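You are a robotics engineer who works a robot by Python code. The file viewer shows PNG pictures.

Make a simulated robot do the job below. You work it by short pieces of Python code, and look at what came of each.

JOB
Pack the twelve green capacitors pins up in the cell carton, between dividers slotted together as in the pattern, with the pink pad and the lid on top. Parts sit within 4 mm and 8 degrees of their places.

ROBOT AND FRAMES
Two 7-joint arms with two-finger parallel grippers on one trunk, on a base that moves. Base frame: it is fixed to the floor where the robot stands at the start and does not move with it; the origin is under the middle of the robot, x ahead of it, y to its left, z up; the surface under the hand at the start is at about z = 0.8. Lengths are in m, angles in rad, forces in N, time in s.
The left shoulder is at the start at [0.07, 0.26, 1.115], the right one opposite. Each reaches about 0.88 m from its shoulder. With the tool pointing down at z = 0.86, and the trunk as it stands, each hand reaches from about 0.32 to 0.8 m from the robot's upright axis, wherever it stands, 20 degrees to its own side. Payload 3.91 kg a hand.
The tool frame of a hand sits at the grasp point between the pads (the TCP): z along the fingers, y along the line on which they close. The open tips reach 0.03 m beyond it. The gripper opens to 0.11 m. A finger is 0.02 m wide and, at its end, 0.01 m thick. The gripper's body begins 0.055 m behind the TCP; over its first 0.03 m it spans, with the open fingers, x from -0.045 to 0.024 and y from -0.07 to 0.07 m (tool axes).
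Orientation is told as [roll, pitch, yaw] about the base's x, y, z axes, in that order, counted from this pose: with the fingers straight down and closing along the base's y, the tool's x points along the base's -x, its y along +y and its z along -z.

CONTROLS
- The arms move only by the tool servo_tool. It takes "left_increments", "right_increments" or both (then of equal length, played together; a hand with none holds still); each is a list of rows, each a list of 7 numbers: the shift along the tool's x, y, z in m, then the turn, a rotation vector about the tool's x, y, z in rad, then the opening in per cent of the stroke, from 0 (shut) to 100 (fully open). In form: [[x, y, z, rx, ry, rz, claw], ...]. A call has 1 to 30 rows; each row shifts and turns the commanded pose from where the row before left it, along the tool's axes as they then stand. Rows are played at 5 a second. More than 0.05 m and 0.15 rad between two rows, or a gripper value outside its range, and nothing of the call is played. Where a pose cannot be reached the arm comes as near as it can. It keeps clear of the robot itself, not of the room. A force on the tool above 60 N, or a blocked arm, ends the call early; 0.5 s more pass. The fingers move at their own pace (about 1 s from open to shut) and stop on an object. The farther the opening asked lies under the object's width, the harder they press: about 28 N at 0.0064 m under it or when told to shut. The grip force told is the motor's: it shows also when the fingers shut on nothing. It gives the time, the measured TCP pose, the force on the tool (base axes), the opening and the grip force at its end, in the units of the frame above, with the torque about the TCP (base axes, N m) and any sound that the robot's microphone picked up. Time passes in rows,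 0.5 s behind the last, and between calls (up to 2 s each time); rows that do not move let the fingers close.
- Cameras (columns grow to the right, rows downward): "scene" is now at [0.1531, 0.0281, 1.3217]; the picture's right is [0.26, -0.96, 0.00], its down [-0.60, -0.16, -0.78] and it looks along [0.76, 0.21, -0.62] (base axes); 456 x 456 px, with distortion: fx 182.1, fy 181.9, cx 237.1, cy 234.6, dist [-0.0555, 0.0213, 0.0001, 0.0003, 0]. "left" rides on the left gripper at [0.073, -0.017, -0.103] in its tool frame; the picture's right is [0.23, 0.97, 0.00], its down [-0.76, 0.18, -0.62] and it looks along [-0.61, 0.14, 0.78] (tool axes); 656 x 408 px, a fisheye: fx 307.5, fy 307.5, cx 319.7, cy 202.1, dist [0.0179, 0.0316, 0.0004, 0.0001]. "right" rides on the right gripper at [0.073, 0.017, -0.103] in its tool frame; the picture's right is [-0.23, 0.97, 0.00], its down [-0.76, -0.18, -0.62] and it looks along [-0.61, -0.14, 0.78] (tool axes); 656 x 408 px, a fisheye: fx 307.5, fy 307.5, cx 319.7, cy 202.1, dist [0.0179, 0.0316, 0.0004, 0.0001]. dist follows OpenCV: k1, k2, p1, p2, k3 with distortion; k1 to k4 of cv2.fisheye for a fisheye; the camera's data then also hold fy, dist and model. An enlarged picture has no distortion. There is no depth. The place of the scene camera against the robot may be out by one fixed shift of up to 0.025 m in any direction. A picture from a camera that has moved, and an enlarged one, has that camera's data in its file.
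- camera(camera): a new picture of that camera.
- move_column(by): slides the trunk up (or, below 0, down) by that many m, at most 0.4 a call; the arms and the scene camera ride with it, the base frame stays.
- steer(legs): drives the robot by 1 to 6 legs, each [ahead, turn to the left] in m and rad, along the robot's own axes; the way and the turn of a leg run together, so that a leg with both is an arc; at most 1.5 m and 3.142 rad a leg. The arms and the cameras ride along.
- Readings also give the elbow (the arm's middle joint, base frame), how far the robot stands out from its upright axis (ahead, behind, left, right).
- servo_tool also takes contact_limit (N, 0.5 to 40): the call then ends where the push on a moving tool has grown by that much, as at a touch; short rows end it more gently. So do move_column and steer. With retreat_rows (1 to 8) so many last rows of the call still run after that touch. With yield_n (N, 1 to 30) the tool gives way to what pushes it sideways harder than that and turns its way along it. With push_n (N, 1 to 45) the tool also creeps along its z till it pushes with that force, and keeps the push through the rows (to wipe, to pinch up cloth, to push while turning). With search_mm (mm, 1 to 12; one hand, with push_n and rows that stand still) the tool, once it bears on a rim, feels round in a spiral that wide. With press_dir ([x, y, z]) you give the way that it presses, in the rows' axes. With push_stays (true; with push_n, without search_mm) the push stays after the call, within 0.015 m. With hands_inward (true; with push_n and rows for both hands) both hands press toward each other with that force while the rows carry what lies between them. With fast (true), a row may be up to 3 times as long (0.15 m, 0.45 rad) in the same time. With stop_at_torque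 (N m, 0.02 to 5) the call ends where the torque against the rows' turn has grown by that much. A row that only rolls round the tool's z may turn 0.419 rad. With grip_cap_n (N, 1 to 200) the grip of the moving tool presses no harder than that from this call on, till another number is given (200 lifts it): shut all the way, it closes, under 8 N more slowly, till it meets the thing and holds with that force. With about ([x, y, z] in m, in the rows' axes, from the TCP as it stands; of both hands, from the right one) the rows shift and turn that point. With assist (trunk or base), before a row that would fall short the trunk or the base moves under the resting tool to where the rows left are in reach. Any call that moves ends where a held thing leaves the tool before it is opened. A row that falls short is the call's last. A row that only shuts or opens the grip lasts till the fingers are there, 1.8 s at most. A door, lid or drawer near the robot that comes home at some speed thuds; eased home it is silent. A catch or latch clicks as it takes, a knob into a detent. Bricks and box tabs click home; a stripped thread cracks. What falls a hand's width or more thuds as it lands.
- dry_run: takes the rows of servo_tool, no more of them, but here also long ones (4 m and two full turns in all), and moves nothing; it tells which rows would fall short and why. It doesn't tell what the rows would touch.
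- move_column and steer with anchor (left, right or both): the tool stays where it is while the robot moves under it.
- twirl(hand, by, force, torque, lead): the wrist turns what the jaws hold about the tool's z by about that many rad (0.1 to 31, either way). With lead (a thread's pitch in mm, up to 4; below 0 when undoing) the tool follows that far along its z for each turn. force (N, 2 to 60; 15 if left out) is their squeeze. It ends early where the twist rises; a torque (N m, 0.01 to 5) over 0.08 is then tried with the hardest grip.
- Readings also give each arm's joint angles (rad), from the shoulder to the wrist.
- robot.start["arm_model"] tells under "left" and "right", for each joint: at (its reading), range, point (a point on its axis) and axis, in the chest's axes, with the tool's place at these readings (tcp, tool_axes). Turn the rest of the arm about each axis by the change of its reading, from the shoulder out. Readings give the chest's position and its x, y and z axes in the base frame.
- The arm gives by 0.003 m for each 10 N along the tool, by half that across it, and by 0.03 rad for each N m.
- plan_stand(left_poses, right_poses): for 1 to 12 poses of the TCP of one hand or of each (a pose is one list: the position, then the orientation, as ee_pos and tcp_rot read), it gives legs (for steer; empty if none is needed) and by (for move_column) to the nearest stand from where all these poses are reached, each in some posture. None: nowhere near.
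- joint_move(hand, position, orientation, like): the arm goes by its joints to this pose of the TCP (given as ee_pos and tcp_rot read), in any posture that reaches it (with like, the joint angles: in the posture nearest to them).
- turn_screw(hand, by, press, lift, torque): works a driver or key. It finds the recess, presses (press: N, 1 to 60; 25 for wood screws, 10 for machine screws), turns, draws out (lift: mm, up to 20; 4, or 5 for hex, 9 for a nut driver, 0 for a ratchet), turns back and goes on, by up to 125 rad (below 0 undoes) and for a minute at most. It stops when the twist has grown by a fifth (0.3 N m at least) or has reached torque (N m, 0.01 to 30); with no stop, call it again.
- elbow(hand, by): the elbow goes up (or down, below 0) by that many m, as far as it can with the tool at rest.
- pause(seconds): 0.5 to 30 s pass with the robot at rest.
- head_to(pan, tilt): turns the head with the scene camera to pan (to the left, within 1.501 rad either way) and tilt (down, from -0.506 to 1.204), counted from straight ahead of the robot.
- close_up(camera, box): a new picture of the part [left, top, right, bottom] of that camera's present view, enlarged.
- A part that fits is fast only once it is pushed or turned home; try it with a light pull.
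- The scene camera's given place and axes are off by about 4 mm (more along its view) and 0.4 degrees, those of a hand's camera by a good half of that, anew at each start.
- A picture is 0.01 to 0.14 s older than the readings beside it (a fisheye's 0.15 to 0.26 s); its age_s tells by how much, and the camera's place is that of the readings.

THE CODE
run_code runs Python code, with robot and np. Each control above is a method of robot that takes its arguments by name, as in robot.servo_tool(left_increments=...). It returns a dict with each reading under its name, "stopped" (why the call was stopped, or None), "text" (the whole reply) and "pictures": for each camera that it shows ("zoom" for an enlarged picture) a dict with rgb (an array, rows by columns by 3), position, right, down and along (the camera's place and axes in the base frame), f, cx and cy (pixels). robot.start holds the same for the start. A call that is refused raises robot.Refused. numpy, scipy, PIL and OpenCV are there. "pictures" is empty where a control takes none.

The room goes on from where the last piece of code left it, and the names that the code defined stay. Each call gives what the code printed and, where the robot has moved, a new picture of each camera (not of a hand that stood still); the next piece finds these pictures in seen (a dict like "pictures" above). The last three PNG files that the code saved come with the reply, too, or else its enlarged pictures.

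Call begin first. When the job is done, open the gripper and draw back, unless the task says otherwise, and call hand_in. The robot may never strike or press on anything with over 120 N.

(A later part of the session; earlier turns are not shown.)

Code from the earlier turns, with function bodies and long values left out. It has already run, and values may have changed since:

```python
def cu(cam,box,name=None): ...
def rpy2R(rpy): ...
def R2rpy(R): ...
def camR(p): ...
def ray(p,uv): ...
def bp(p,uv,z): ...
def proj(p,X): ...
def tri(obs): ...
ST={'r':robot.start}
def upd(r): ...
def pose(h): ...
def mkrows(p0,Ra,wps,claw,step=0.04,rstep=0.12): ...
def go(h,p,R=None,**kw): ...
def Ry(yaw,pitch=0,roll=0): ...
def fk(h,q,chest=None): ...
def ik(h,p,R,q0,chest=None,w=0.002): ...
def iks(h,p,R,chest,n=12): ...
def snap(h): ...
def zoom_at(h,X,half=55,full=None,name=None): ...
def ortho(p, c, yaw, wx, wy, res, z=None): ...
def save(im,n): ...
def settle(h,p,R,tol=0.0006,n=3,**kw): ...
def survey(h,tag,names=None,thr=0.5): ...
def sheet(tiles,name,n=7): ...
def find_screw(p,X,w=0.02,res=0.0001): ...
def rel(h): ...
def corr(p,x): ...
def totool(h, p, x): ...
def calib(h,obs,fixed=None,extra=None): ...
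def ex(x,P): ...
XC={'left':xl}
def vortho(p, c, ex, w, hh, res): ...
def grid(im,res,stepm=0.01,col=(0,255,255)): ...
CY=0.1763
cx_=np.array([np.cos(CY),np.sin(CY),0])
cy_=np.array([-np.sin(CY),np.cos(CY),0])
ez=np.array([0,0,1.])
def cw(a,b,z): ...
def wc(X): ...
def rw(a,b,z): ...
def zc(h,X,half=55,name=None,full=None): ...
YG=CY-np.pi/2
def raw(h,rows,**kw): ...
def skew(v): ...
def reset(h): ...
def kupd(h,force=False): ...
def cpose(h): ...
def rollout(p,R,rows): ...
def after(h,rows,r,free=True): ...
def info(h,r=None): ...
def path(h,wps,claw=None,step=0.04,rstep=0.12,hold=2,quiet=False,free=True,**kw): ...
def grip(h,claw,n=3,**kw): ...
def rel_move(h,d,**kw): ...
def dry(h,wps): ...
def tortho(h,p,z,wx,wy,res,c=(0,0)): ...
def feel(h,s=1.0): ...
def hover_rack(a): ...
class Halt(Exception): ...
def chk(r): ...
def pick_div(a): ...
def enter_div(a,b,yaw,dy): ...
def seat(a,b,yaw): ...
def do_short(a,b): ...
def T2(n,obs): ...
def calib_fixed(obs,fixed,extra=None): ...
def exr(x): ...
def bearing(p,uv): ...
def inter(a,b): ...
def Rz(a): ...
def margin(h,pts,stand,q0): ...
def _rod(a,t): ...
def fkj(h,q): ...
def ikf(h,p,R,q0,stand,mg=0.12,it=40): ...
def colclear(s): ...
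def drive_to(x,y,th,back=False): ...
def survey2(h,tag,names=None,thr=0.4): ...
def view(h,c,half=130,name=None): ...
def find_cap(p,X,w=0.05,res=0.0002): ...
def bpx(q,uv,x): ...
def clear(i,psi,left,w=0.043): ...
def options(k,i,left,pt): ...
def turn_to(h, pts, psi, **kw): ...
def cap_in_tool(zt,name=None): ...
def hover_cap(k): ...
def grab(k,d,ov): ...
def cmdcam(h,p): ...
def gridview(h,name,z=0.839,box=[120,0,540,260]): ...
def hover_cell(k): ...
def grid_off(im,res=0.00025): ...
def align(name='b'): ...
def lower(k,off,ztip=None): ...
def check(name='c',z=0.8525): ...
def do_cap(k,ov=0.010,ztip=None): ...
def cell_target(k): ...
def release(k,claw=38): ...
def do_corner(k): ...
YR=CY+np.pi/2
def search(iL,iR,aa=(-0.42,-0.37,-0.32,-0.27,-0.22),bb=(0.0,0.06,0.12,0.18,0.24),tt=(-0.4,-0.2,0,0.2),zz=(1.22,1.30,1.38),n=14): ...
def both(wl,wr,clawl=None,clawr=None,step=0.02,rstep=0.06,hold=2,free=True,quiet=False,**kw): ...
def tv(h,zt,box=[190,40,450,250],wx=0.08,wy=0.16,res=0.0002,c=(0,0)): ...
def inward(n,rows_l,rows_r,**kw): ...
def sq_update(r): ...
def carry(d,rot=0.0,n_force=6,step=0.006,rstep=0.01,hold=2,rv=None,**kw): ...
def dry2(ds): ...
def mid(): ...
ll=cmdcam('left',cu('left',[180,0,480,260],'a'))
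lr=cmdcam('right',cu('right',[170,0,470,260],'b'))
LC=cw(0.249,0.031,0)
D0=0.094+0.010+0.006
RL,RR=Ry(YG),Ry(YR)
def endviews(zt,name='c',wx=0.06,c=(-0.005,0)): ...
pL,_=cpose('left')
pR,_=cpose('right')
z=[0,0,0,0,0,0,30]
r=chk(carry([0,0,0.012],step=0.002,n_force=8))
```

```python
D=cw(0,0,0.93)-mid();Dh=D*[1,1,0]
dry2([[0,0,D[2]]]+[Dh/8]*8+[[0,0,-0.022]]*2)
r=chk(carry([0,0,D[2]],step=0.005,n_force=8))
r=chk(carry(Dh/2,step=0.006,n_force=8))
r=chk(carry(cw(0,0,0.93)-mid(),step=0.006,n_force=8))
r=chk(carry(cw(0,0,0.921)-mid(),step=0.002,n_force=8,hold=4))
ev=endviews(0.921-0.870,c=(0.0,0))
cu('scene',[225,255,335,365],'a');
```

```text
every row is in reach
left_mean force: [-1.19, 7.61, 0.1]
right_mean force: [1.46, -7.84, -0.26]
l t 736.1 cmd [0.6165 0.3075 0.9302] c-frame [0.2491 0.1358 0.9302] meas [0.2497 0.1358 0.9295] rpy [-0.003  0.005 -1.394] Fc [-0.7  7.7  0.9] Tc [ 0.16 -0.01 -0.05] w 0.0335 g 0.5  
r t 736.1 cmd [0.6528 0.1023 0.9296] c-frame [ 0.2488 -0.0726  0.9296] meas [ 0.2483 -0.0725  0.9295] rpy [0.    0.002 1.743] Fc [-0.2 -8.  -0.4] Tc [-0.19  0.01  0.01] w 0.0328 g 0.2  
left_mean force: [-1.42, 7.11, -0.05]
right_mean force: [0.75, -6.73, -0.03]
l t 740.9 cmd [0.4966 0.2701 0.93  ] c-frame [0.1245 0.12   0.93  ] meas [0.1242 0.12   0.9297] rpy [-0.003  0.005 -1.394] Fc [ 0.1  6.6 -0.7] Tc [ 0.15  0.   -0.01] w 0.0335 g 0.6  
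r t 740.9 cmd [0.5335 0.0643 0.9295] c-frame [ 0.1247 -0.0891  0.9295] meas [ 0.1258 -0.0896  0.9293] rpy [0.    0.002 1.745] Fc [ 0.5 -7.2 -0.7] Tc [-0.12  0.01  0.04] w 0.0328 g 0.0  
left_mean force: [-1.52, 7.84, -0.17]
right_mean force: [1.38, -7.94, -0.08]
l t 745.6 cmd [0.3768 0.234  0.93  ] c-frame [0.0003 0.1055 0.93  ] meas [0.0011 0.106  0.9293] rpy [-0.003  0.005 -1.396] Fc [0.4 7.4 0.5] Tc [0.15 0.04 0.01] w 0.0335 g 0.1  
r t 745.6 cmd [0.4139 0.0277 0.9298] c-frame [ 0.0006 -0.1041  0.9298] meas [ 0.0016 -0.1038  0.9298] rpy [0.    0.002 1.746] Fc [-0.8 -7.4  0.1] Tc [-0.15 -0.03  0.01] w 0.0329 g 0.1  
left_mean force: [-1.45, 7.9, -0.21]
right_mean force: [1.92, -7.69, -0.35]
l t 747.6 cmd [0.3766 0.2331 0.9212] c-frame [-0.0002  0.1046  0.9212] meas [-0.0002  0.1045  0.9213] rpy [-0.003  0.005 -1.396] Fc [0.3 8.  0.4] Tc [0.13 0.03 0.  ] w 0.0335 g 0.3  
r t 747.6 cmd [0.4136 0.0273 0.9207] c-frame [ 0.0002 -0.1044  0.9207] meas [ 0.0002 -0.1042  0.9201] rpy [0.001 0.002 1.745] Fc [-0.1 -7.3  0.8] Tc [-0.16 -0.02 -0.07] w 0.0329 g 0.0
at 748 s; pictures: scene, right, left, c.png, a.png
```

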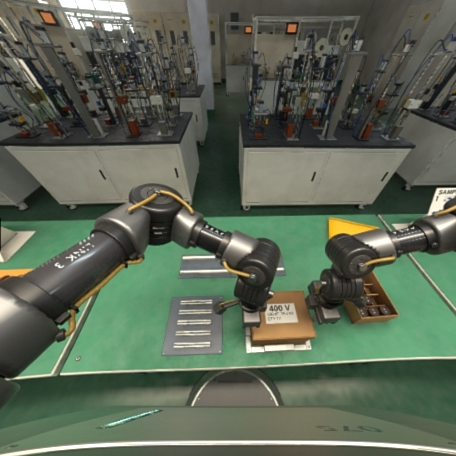

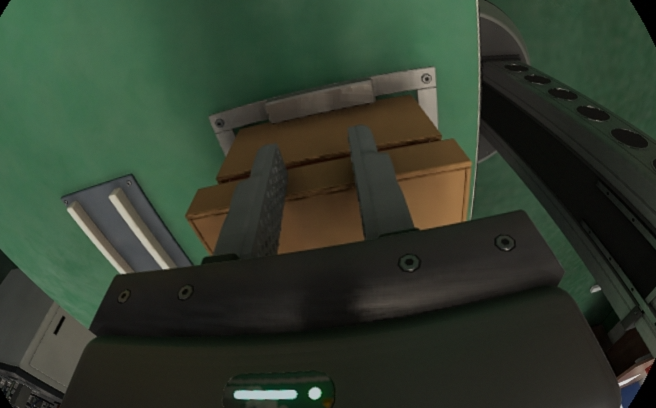

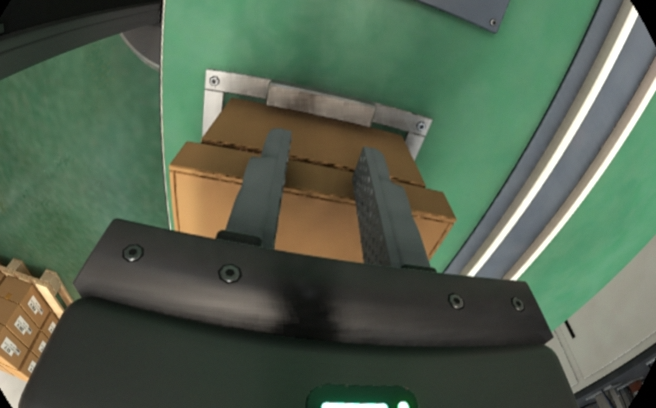

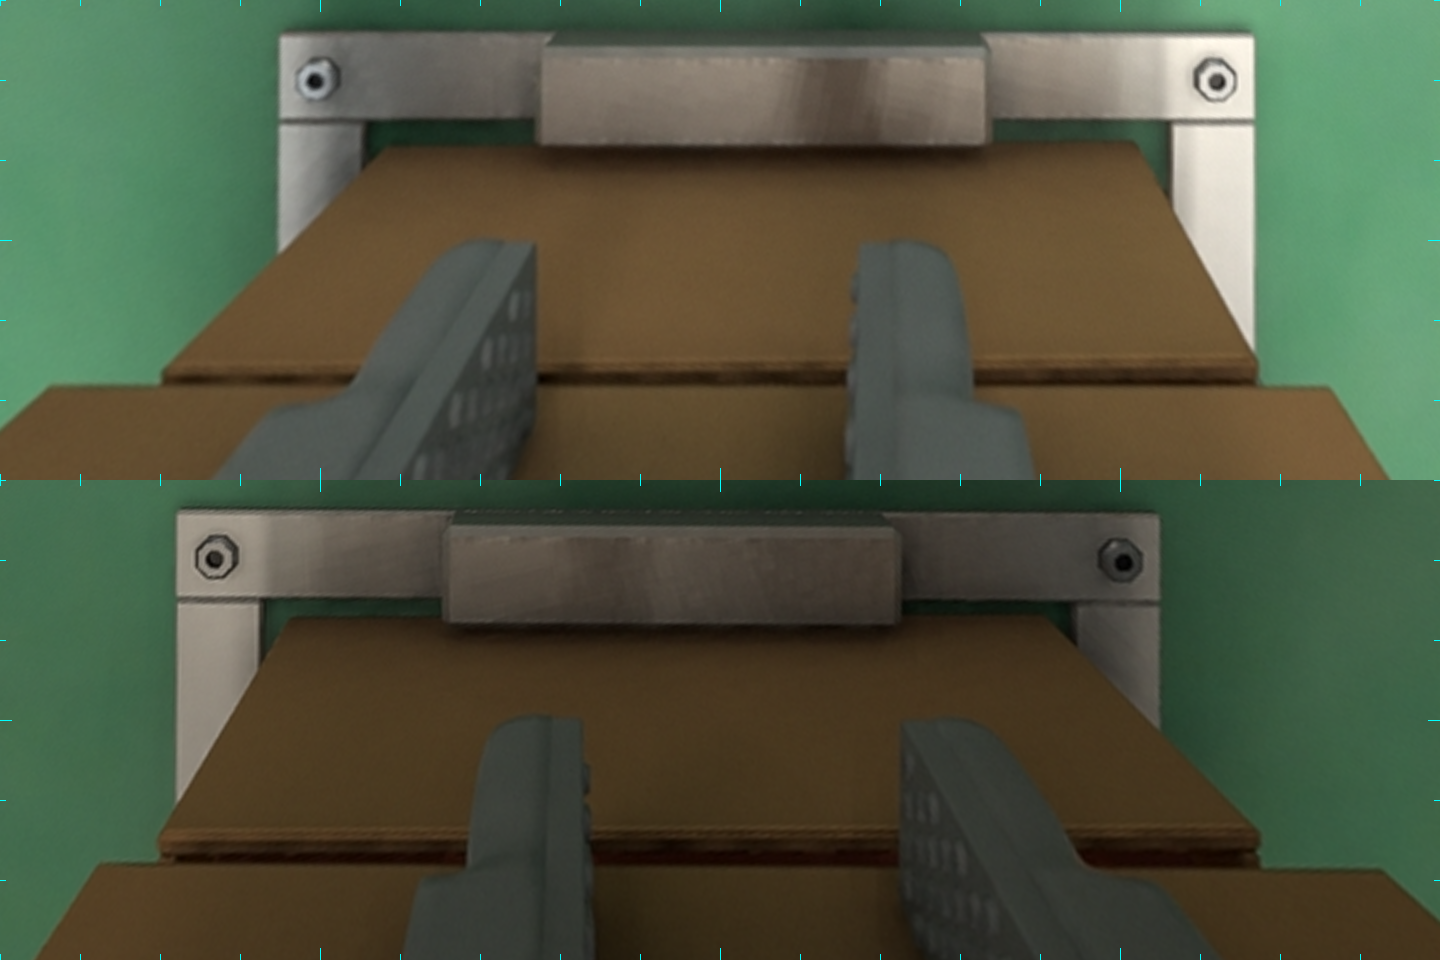

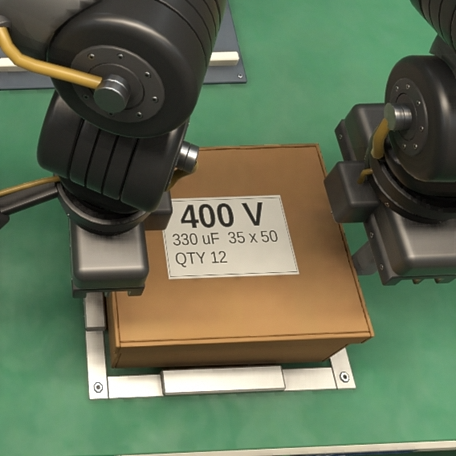

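```python
def edge3d(h,pts,W,zt,c=(0,0),res=0.000125,Hh=480,Ww=1440):
    o=totool(h,ev[h],XC[h])['position']
    X=np.array([[c[0]+(Hh/2-r-.5)*res,c[1]+(Ww/2-cc-.5)*res,zt] for cc,r in pts])
    s=W/np.linalg.norm(X[0]-X[1]);return o+(X-o)*s
def rel_end(h,car,lid,zt):
    A=edge3d(h,car,0.138,zt);B=edge3d(h,lid,0.146,zt);_,R=cpose(h)
    d=R@(A.mean(0)-B.mean(0));d=np.array([d@cx_,d@cy_,d[2]])
    print(h,'carton',A.mean(0),'lid',B.mean(0),'carton-lid (c-frame) mm',(d*1000).round(2));return d
dl=rel_end('left',[(163,368),(1257,354)],[(50,386),(1329,388)],0.051)
dr=rel_end('right',[(160,349),(1259,350)],[(101,383),(1381,390)],0.051)
print((dl+dr)/2*1000,'yaw',-(dl[0]-dr[0])/0.184)
```

```text
left carton [-0.016   0.0014  0.0524] lid [-0.0106  0.0018  0.0379] carton-lid (c-frame) mm [ -0.41  -5.38 -14.44]
right carton [-0.0141  0.0012  0.0517] lid [-0.0104 -0.0009  0.0377] carton-lid (c-frame) mm [ -2.03   3.68 -14.03]
[ -1.2208  -0.8499 -14.2376] yaw -0.008797870049264212
at 748 s; pictures: none, as the robot has not moved
```

```python
r=chk(carry(-0.0012*cx_-0.00085*cy_-0.002*ez,rot=-0.0088,step=0.001,rstep=0.003,n_force=8,hold=4))
ev=endviews(0.050,c=(0.0,0))
```

```text
left_mean force: [-1.51, 7.91, 0.21]
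right_mean force: [1.5, -8.14, -0.01]
l t 749.2 cmd [0.3767 0.2325 0.9192] c-frame [-0.0001  0.1041  0.9192] meas [0.001  0.1042 0.9192] rpy [-0.004  0.007 -1.407] Fc [-0.1  9.  -0.3] Tc [ 0.15 -0.04 -0.02] w 0.0335 g 0.0  
r t 749.2 cmd [0.4119 0.0271 0.9186] c-frame [-0.0016 -0.1044  0.9186] meas [-0.0003 -0.1038  0.9184] rpy [0.    0.002 1.737] Fc [-0.4 -7.9  1.6] Tc [-0.16 -0.    0.01] w 0.0329 g 0.5
at 749 s; pictures: scene, c.png
```

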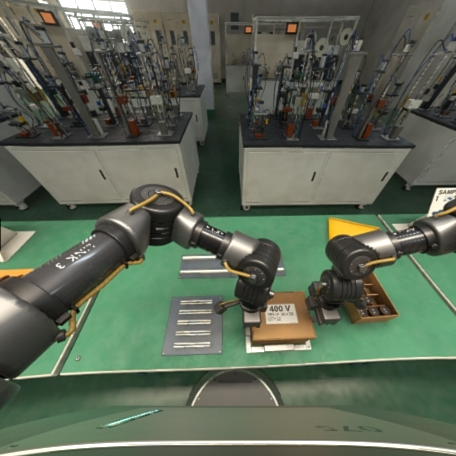

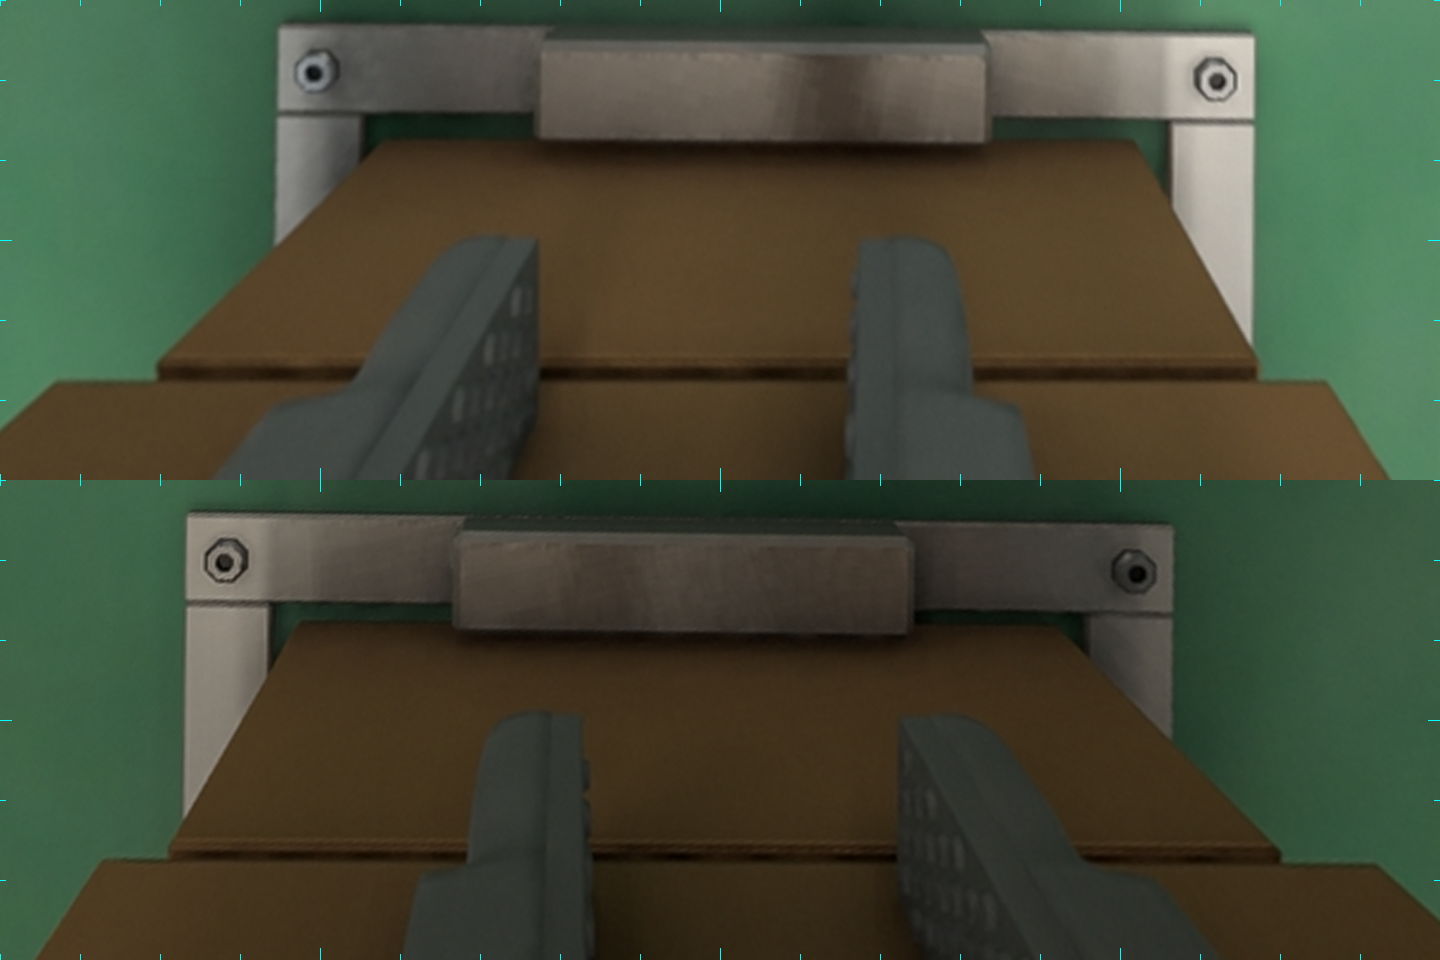

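```python
dl=rel_end('left',[(158,358),(1259,356)],[(54,381),(1325,381)],0.050)
dr=rel_end('right',[(170,360),(1281,367)],[(104,379),(1376,385)],0.050)
m=(dl+dr)/2;yw=-(dl[0]-dr[0])/0.184;print(m*1000,yw)
if np.abs(m[:2]).max()<0.001 and abs(yw)<0.004:
    r=chk(carry(m[0]*cx_*0.7+m[1]*cy_*0.7-0.009*ez,rot=yw*0.7,step=0.0015,n_force=8,hold=3))
    for i in range(4):
        r=chk(carry(-0.0018*ez,step=0.0009,n_force=8,hold=4))
        fz=r['left_mean force'][2],r['right_mean force'][2]
        if max(fz)>1.5: break
ev=endviews(0.034,c=(0.0,0))
cu('scene',[225,255,335,365],'a');
```

```text
left carton [-0.0149  0.0014  0.0504] lid [-0.0104  0.0019  0.0379] carton-lid (c-frame) mm [ -0.53  -4.49 -12.54]
right carton [-0.0149 -0.0006  0.049 ] lid [-0.0105 -0.0009  0.0376] carton-lid (c-frame) mm [ -0.19   4.48 -11.43]
[ -0.3586  -0.0016 -11.9834] 0.0018234720985635439
left_mean force: [-1.34, 7.84, 0.01]
right_mean force: [1.09, -7.73, 0.06]
l t 751.5 cmd [0.3765 0.2323 0.9102] c-frame [-0.0003  0.1038  0.9102] meas [0.0003 0.1037 0.9101] rpy [-0.004  0.007 -1.407] Fc [ 0.7  7.5 -0.4] Tc [ 0.14 -0.03  0.01] w 0.0335 g 0.1  
r t 751.5 cmd [0.4117 0.0266 0.9093] c-frame [-0.0018 -0.1048  0.9093] meas [-0.0022 -0.1051  0.9082] rpy [0.    0.002 1.737] Fc [-0.1 -7.3 -0.3] Tc [-0.15 -0.01 -0.01] w 0.0329 g 0.1  
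left_mean force: [-1.51, 7.29, -0.27]
right_mean force: [1.18, -7.55, -0.33]
l t 752.9 cmd [0.3767 0.2328 0.9084] c-frame [-0.0001  0.1043  0.9084] meas [0.0011 0.1046 0.9085] rpy [-0.003  0.004 -1.405] Fc [ 0.8  8.6 -0.2] Tc [ 0.14 -0.    0.  ] w 0.0335 g 0.1  
r t 752.9 cmd [0.412  0.0268 0.9076] c-frame [-0.0015 -0.1047  0.9076] meas [-0.0002 -0.1046  0.9077] rpy [0.    0.002 1.737] Fc [-0.  -7.5 -0.2] Tc [-0.13  0.03 -0.03] w 0.0329 g 0.5  
left_mean force: [-1.3, 7.8, -0.3]
right_mean force: [1.46, -7.88, -0.18]
l t 754.2 cmd [0.3767 0.2323 0.9066] c-frame [-0.0002  0.1038  0.9066] meas [-0.0006  0.1035  0.9068] rpy [-0.003  0.004 -1.405] Fc [-1.   8.  -0.1] Tc [ 0.18  0.02 -0.02] w 0.0335 g 0.3  
r t 754.2 cmd [0.412  0.0267 0.9056] c-frame [-0.0015 -0.1048  0.9056] meas [-0.0013 -0.1049  0.905 ] rpy [0.    0.002 1.737] Fc [ 0.  -7.9 -0.1] Tc [-0.13 -0.02 -0.05] w 0.0329 g 0.1  
left_mean force: [-1.36, 7.45, -0.3]
right_mean force: [1.69, -7.92, -0.2]
l t 755.6 cmd [0.3765 0.2331 0.9048] c-frame [-0.0003  0.1047  0.9048] meas [-0.0008  0.1053  0.9045] rpy [-0.003  0.004 -1.405] Fc [0.4 7.1 0.1] Tc [ 0.18 -0.    0.01] w 0.0335 g 0.7  
r t 755.6 cmd [0.412  0.027  0.9038] c-frame [-0.0014 -0.1045  0.9038] meas [-0.0012 -0.1042  0.9037] rpy [0.    0.002 1.737] Fc [-0.4 -6.9 -0.6] Tc [-0.17  0.01 -0.02] w 0.0329 g 0.0  
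left_mean force: [-1.49, 7.53, -0.5]
right_mean force: [1.49, -7.48, -0.27]
l t 757.0 cmd [0.3768 0.2328 0.9029] c-frame [-0.      0.1043  0.9029] meas [0.0012 0.1041 0.9026] rpy [-0.003  0.004 -1.405] Fc [0.1 7.3 0. ] Tc [ 0.14  0.   -0.01] w 0.0335 g 0.0  
r t 757.0 cmd [0.4122 0.0264 0.902 ] c-frame [-0.0014 -0.1051  0.902 ] meas [-0.0011 -0.1055  0.9019] rpy [0.    0.003 1.736] Fc [ 0.2 -8.2 -0.2] Tc [-0.15  0.04 -0.05] w 0.0329 g 0.2
at 757 s; pictures: scene, right, left, c.png, a.png
```

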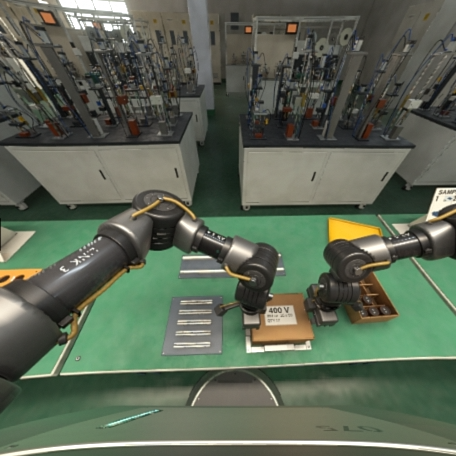

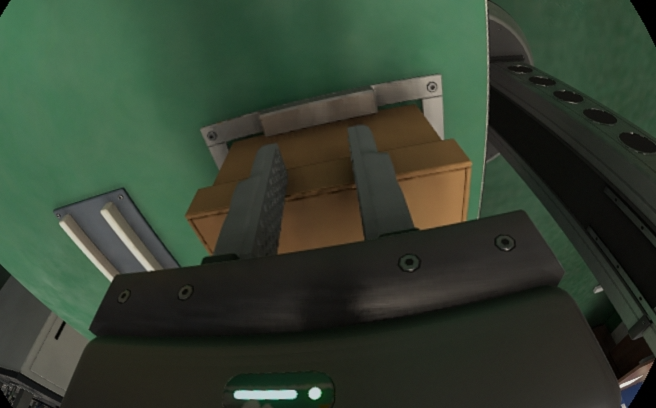

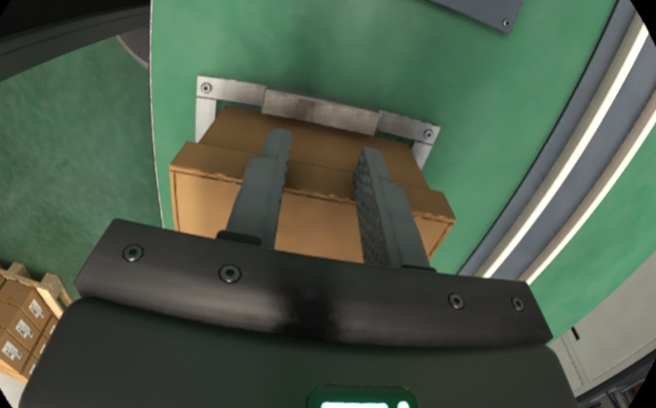

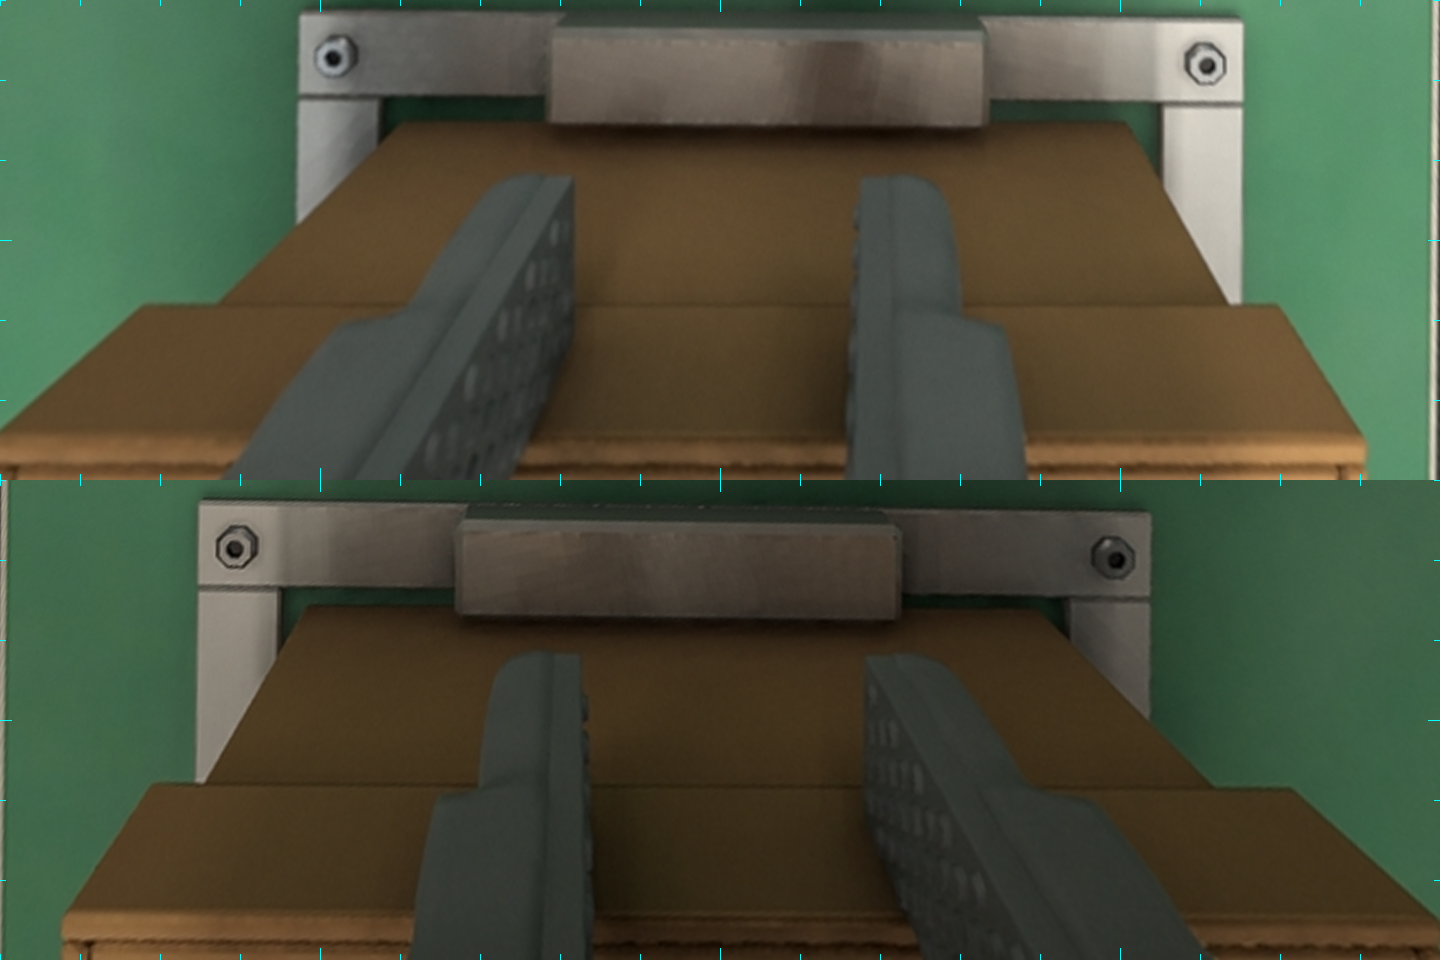

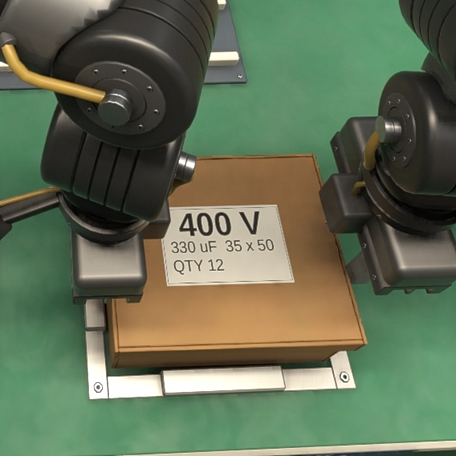

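```python
r=chk(carry(-0.007*ez,step=0.0014,n_force=8,hold=4))
if max(r['left_mean force'][2],r['right_mean force'][2])<1.5:
    r=chk(carry(-0.007*ez,step=0.0014,n_force=8,hold=4))
    for i in range(7):
        if min(r['left_mean force'][2],r['right_mean force'][2])>1.5 or max(r['left_mean force'][2],r['right_mean force'][2])>5: break
        r=chk(carry(-0.001*ez,step=0.0005,n_force=8,hold=4))
ev=endviews(0.0135,c=(0.01,0),wx=0.07)
cu('scene',[225,255,335,365],'a');
```

```text
left_mean force: [-1.53, 8.6, 0.1]
right_mean force: [1.55, -8.08, -0.32]
l t 759.0 cmd [0.377  0.2324 0.8957] c-frame [0.0002 0.1039 0.8957] meas [0.0011 0.1035 0.8947] rpy [-0.005  0.006 -1.405] Fc [-0.1  8.9 -0.2] Tc [ 0.16 -0.02 -0.04] w 0.0335 g 0.4  
r t 759.0 cmd [0.4121 0.0268 0.8949] c-frame [-0.0014 -0.1047  0.8949] meas [-0.0014 -0.1045  0.8946] rpy [0.    0.002 1.737] Fc [ 0.7 -8.6  0.1] Tc [-0.16 -0.    0.01] w 0.0329 g 0.2  
left_mean force: [-1.28, 7.41, -0.16]
right_mean force: [1.19, -8.0, -0.05]
l t 761.0 cmd [0.3772 0.232  0.8885] c-frame [0.0003 0.1035 0.8885] meas [0.0009 0.1032 0.8877] rpy [-0.005  0.006 -1.405] Fc [ 0.4  8.  -0.2] Tc [0.13 0.01 0.  ] w 0.0335 g 0.1  
r t 761.0 cmd [0.4124 0.0257 0.8879] c-frame [-0.0013 -0.1058  0.8879] meas [-0.0008 -0.1066  0.8879] rpy [0.    0.003 1.737] Fc [ 0.1 -9.5 -0.8] Tc [-0.17  0.   -0.03] w 0.0329 g 0.1  
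left_mean force: [-1.37, 7.94, -0.04]
right_mean force: [1.28, -7.9, -0.19]
l t 762.5 cmd [0.3772 0.2328 0.8874] c-frame [0.0004 0.1042 0.8874] meas [0.0009 0.1048 0.8868] rpy [-0.003  0.006 -1.403] Fc [-0.6  8.7  0.4] Tc [0.18 0.02 0.  ] w 0.0335 g 0.2  
r t 762.5 cmd [0.4124 0.0269 0.8868] c-frame [-0.0011 -0.1047  0.8868] meas [-0.0003 -0.1039  0.8864] rpy [0.    0.003 1.737] Fc [ 0.  -9.  -0.4] Tc [-0.13  0.01  0.03] w 0.0329 g 0.3  
left_mean force: [-1.17, 7.93, 0.16]
right_mean force: [1.97, -8.46, 0.34]
l t 763.9 cmd [0.3773 0.2324 0.8864] c-frame [0.0004 0.1038 0.8864] meas [0.0004 0.1035 0.8867] rpy [-0.003  0.006 -1.403] Fc [0.2 8.1 0.1] Tc [ 0.17 -0.04 -0.01] w 0.0335 g 0.1  
r t 763.9 cmd [0.4124 0.0265 0.8857] c-frame [-0.0011 -0.105   0.8857] meas [-0.0012 -0.1052  0.8853] rpy [0.    0.003 1.737] Fc [ 0.3 -7.7  0.6] Tc [-0.12 -0.03 -0.01] w 0.0329 g 0.3  
left_mean force: [-1.04, 7.42, 0.92]
right_mean force: [0.79, -7.94, 2.47]
l t 765.2 cmd [0.3773 0.2318 0.8854] c-frame [0.0003 0.1032 0.8854] meas [-0.0003  0.1028  0.8851] rpy [-0.002  0.005 -1.405] Fc [1.  7.7 1.5] Tc [ 0.14  0.   -0.02] w 0.0335 g 0.5  
r t 765.2 cmd [0.4125 0.0266 0.8849] c-frame [-0.0011 -0.1049  0.8849] meas [-0.0008 -0.1049  0.8859] rpy [0.    0.002 1.737] Fc [ 1.  -8.   2.2] Tc [-0.15  0.02 -0.02] w 0.0329 g 0.1  
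left_mean force: [-2.03, 8.24, 3.14]
right_mean force: [3.12, -8.08, 2.83]
l t 766.6 cmd [0.3773 0.2315 0.8844] c-frame [0.0003 0.1029 0.8844] meas [0.0001 0.1027 0.8846] rpy [-0.004  0.005 -1.406] Fc [0.  7.5 2.4] Tc [ 0.08  0.04 -0.03] w 0.0333 g 0.0  
r t 766.6 cmd [0.4124 0.0266 0.8842] c-frame [-0.0011 -0.1049  0.8842] meas [-0.0011 -0.1049  0.8855] rpy [-0.002  0.002  1.736] Fc [ 1.6 -8.9  2.2] Tc [-0.1   0.02 -0.02] w 0.0329 g 0.0
at 767 s; pictures: scene, right, left, c.png, a.png
```

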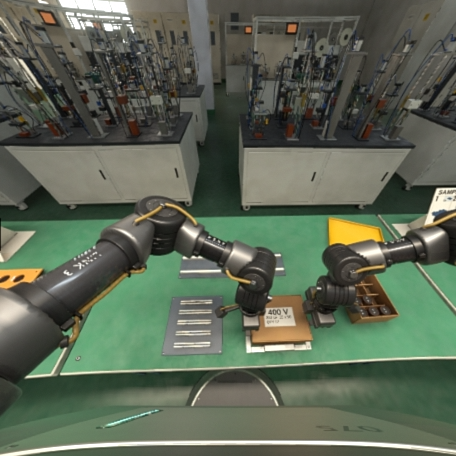

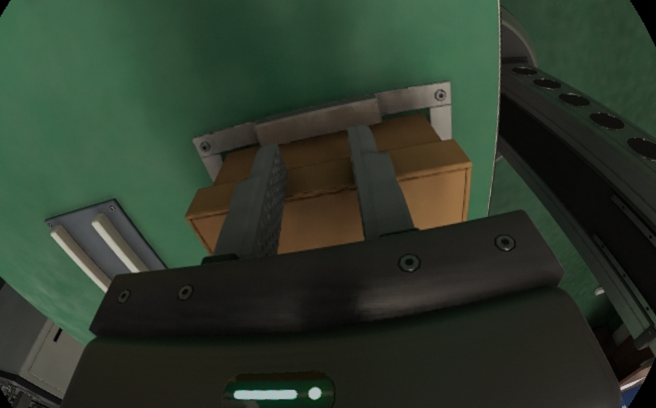

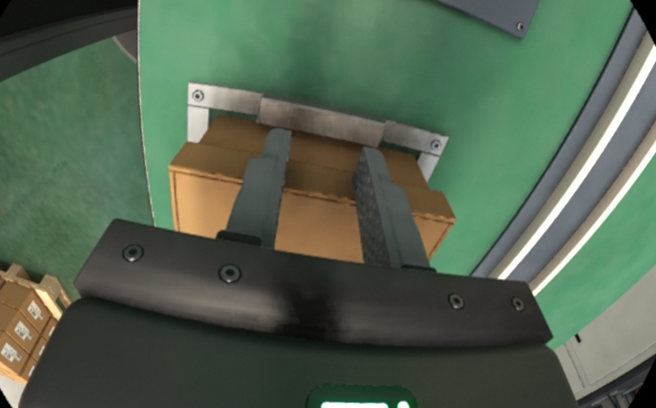

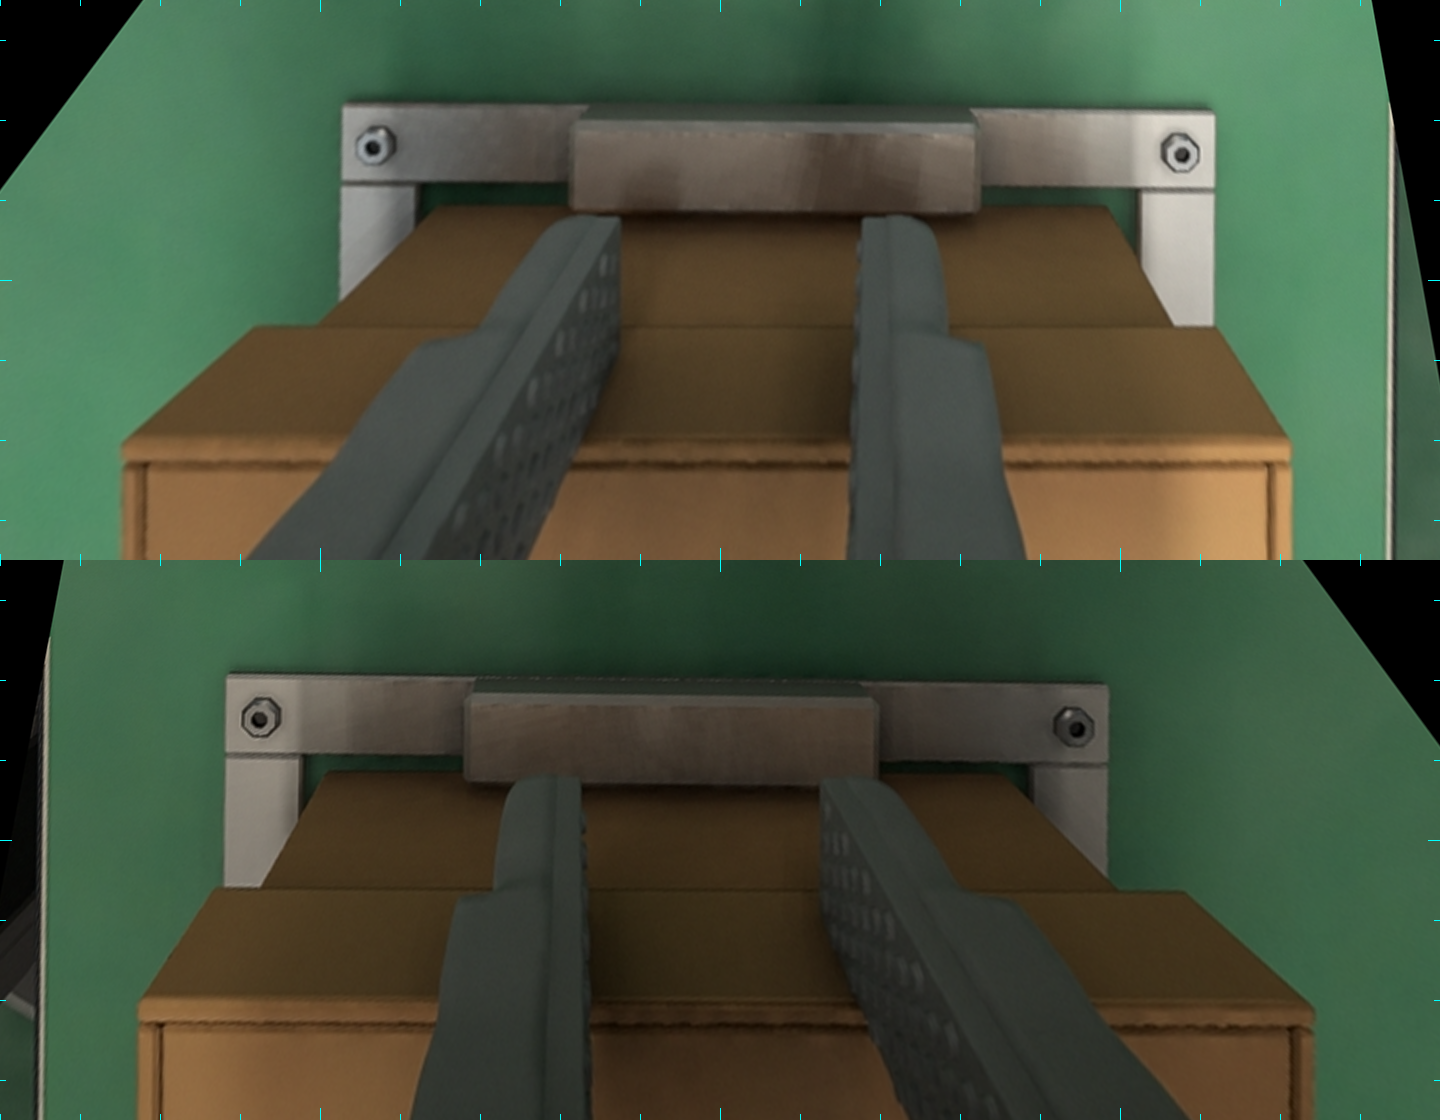

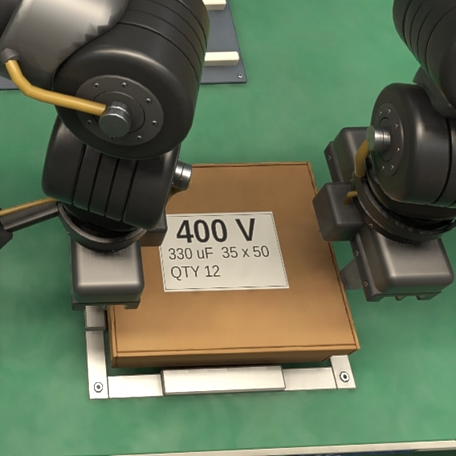

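```python
pL,RL_=cpose('left');pR,RR_=cpose('right')
both((pL+cy_*0.012+ez*0.0005,RL_),(pR-cy_*0.012+ez*0.0005,RR_),step=0.002,hold=2)
both((cw(0,0.125,0.94),Ry(YG)),(cw(0,-0.125,0.94),Ry(YR)),step=0.012,quiet=True)
both((cw(0.03,0.26,1.02),Ry(YG)),(cw(0.0,-0.08,0.96),Ry(YR)),100,0,step=0.03,hold=4,quiet=True)
go('right',cw(0,0,0.93),Ry(YR),hold=3)
r=go('right',cw(0,0,0.896),Ry(YR),step=0.0015,contact_limit=8,free=False)
feel('right',1.0)
go('right',cw(0,0,0.94),Ry(YR),step=0.01)
go('right',cw(0.05,-0.24,1.05),Ry(YR),claw=100,hold=4)
go('left',cw(0.0,0.07,1.02),Ry(YG),hold=3)
vl=cmdcam('left',cu('left',[190,0,440,240],'a'))
cu('scene',[230,270,330,370],'b');
```

```text
l t 768.5 cmd [0.3753 0.2424 0.8851] c-frame [0.0002 0.114  0.8851] meas [-0.0003  0.1126  0.8863] rpy [-0.004 -0.004 -1.404] Fc [ 0.3 -0.4 -0.8] Tc [0.01 0.02 0.  ] w 0.0333 g 0.0  
r t 768.5 cmd [0.4144 0.0157 0.8848] c-frame [-0.0011 -0.116   0.8848] meas [-0.001  -0.1145  0.8855] rpy [-0.001 -0.008  1.738] Fc [-0.5  0.3 -0.7] Tc [ 0.03 -0.01  0.  ] w 0.0329 g 0.0  
r t 773.7 cmd [0.3951 0.1303 0.9305] c-frame [0.     0.0002 0.9305] meas [0.0001 0.0008 0.9329] rpy [ 0.001 -0.011  1.746] Fc [ 0.4 -0.5 -0.1] Tc [0.01 0.01 0.05] w 0.0 g 21.8  
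r t 778.5 cmd [0.3951 0.1301 0.9032] c-frame [0.     0.     0.9032] meas [-0.0003  0.0017  0.9032] rpy [ 0.001 -0.009  1.746] Fc [0.4 0.5 2.9] Tc [-0.03 -0.05  0.  ] w 0.0 g 22.1 STOP stopped in row 21 (right hand): the force on the tool changed by as much as was asked; the commanded pose now lies on the row's line, as far along as the tool got 
r t 779.5 cmd [0.3951 0.1301 0.9032] c-frame [0.     0.     0.9032] meas [-0.0003  0.0017  0.9034] rpy [ 0.001 -0.009  1.746] Fc [-0.8  0.2  3.7] Tc [-0.06  0.    0.  ] w 0.0 g 21.8  
r t 780.7 cmd [0.395  0.1301 0.9408] c-frame [-0.0001 -0.      0.9408] meas [-0.0004 -0.0001  0.9414] rpy [ 0.001 -0.011  1.746] Fc [-0.6 -0.2 -0.1] Tc [-0.03  0.02 -0.01] w 0.0 g 21.7  
r t 783.3 cmd [ 0.4861 -0.0969  1.0498] c-frame [ 0.0498 -0.2395  1.0498] meas [ 0.0493 -0.2381  1.0496] rpy [ 0.    -0.005  1.749] Fc [-0.5 -0.8  0. ] Tc [-0.02  0.   -0.01] w 0.1094 g 0.1  
l t 785.3 cmd [0.3832 0.1993 1.0206] c-frame [0.0004 0.0702 1.0206] meas [0.0015 0.0706 1.0221] rpy [ 0.001 -0.008 -1.393] Fc [ 0.5 -0.1  1.1] Tc [-0.   -0.01 -0.04] w 0.1101 g 0.1
at 785 s; pictures: scene, right, left, a.png, b.png
```

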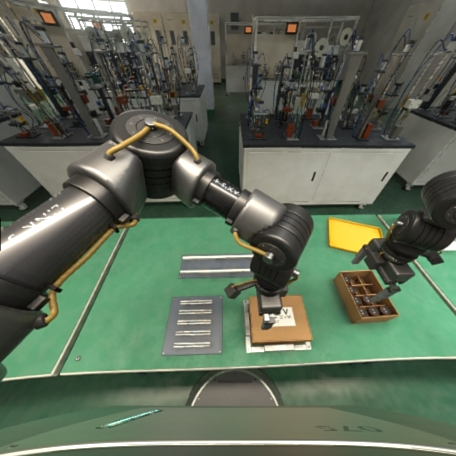

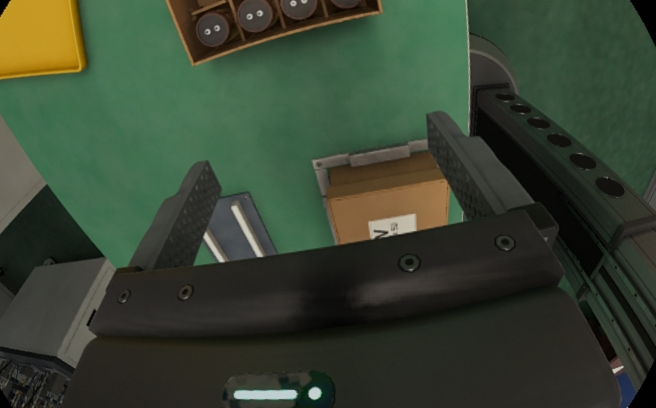

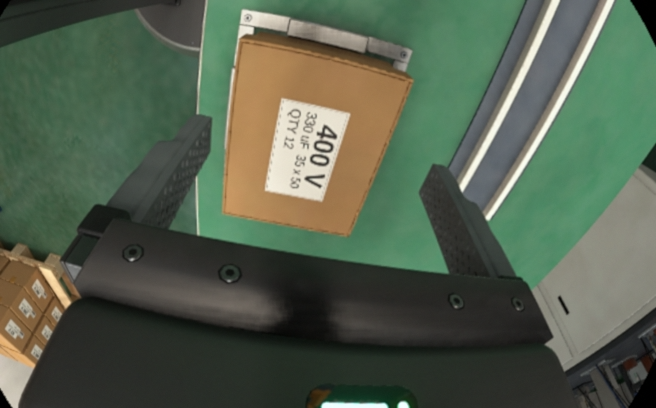

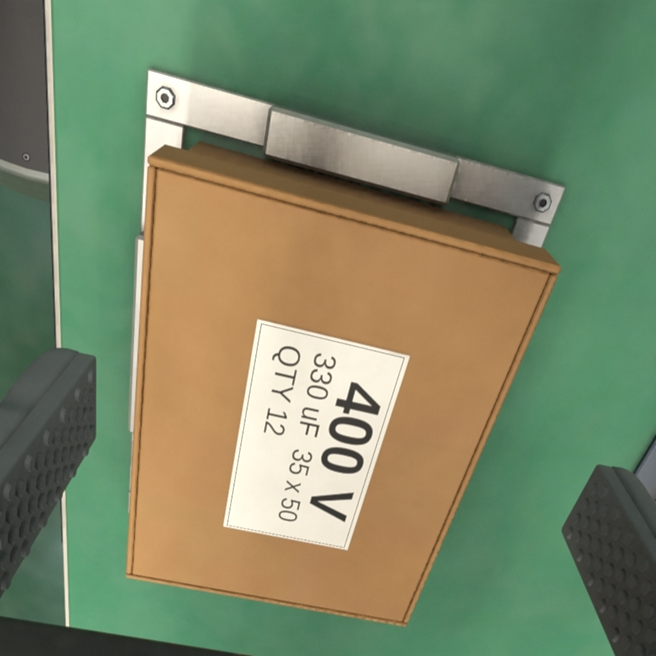

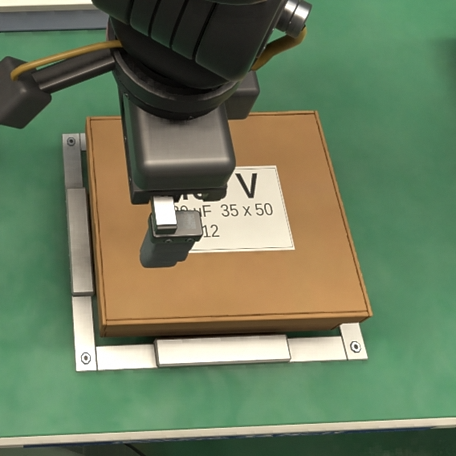

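```python
both((cw(0.06,0.38,1.12),Ry(YG)),(cw(0.06,-0.24,1.12),Ry(YR)),100,100,step=0.03,hold=4)
upd(robot.pause(seconds=2))
cu('scene',[230,270,330,370],'a');cu('scene',[150,200,410,380],'b');
```

```text
l t 788.7 cmd [0.3866 0.5145 1.1194] c-frame [0.0591 0.38   1.1194] meas [0.0578 0.3798 1.1186] rpy [ 0.001 -0.008 -1.393] Fc [0.2 0.9 0.4] Tc [-0.01 -0.01  0.02] w 0.1101 g 0.1  
r t 788.7 cmd [ 0.4962 -0.0957  1.12  ] c-frame [ 0.0599 -0.2401  1.12  ] meas [ 0.0596 -0.2401  1.12  ] rpy [-0.002 -0.003  1.749] Fc [-0.  -0.2 -0.2] Tc [-0.02 -0.02  0.  ] w 0.1094 g 0.1
at 791 s; pictures: scene, right, left, a.png, b.png
```

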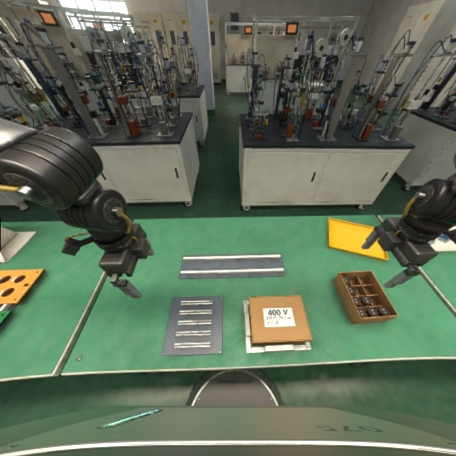

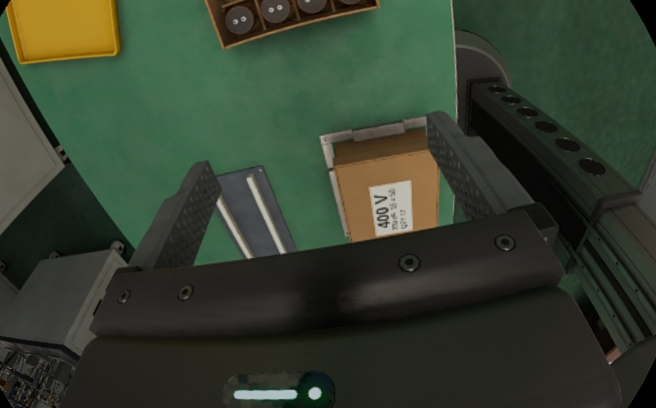

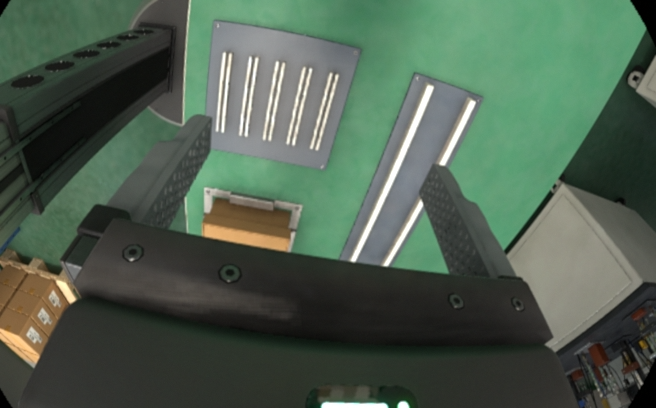

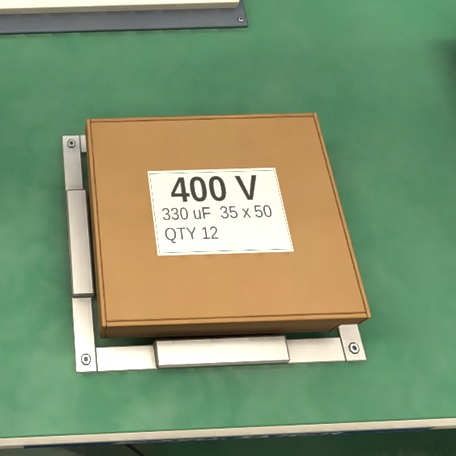

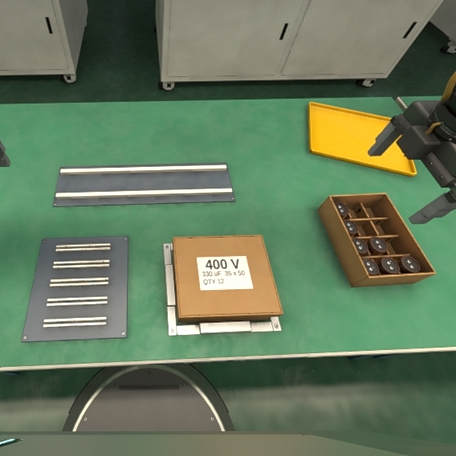

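Request:
hand_in()

```text
Handed in.
```

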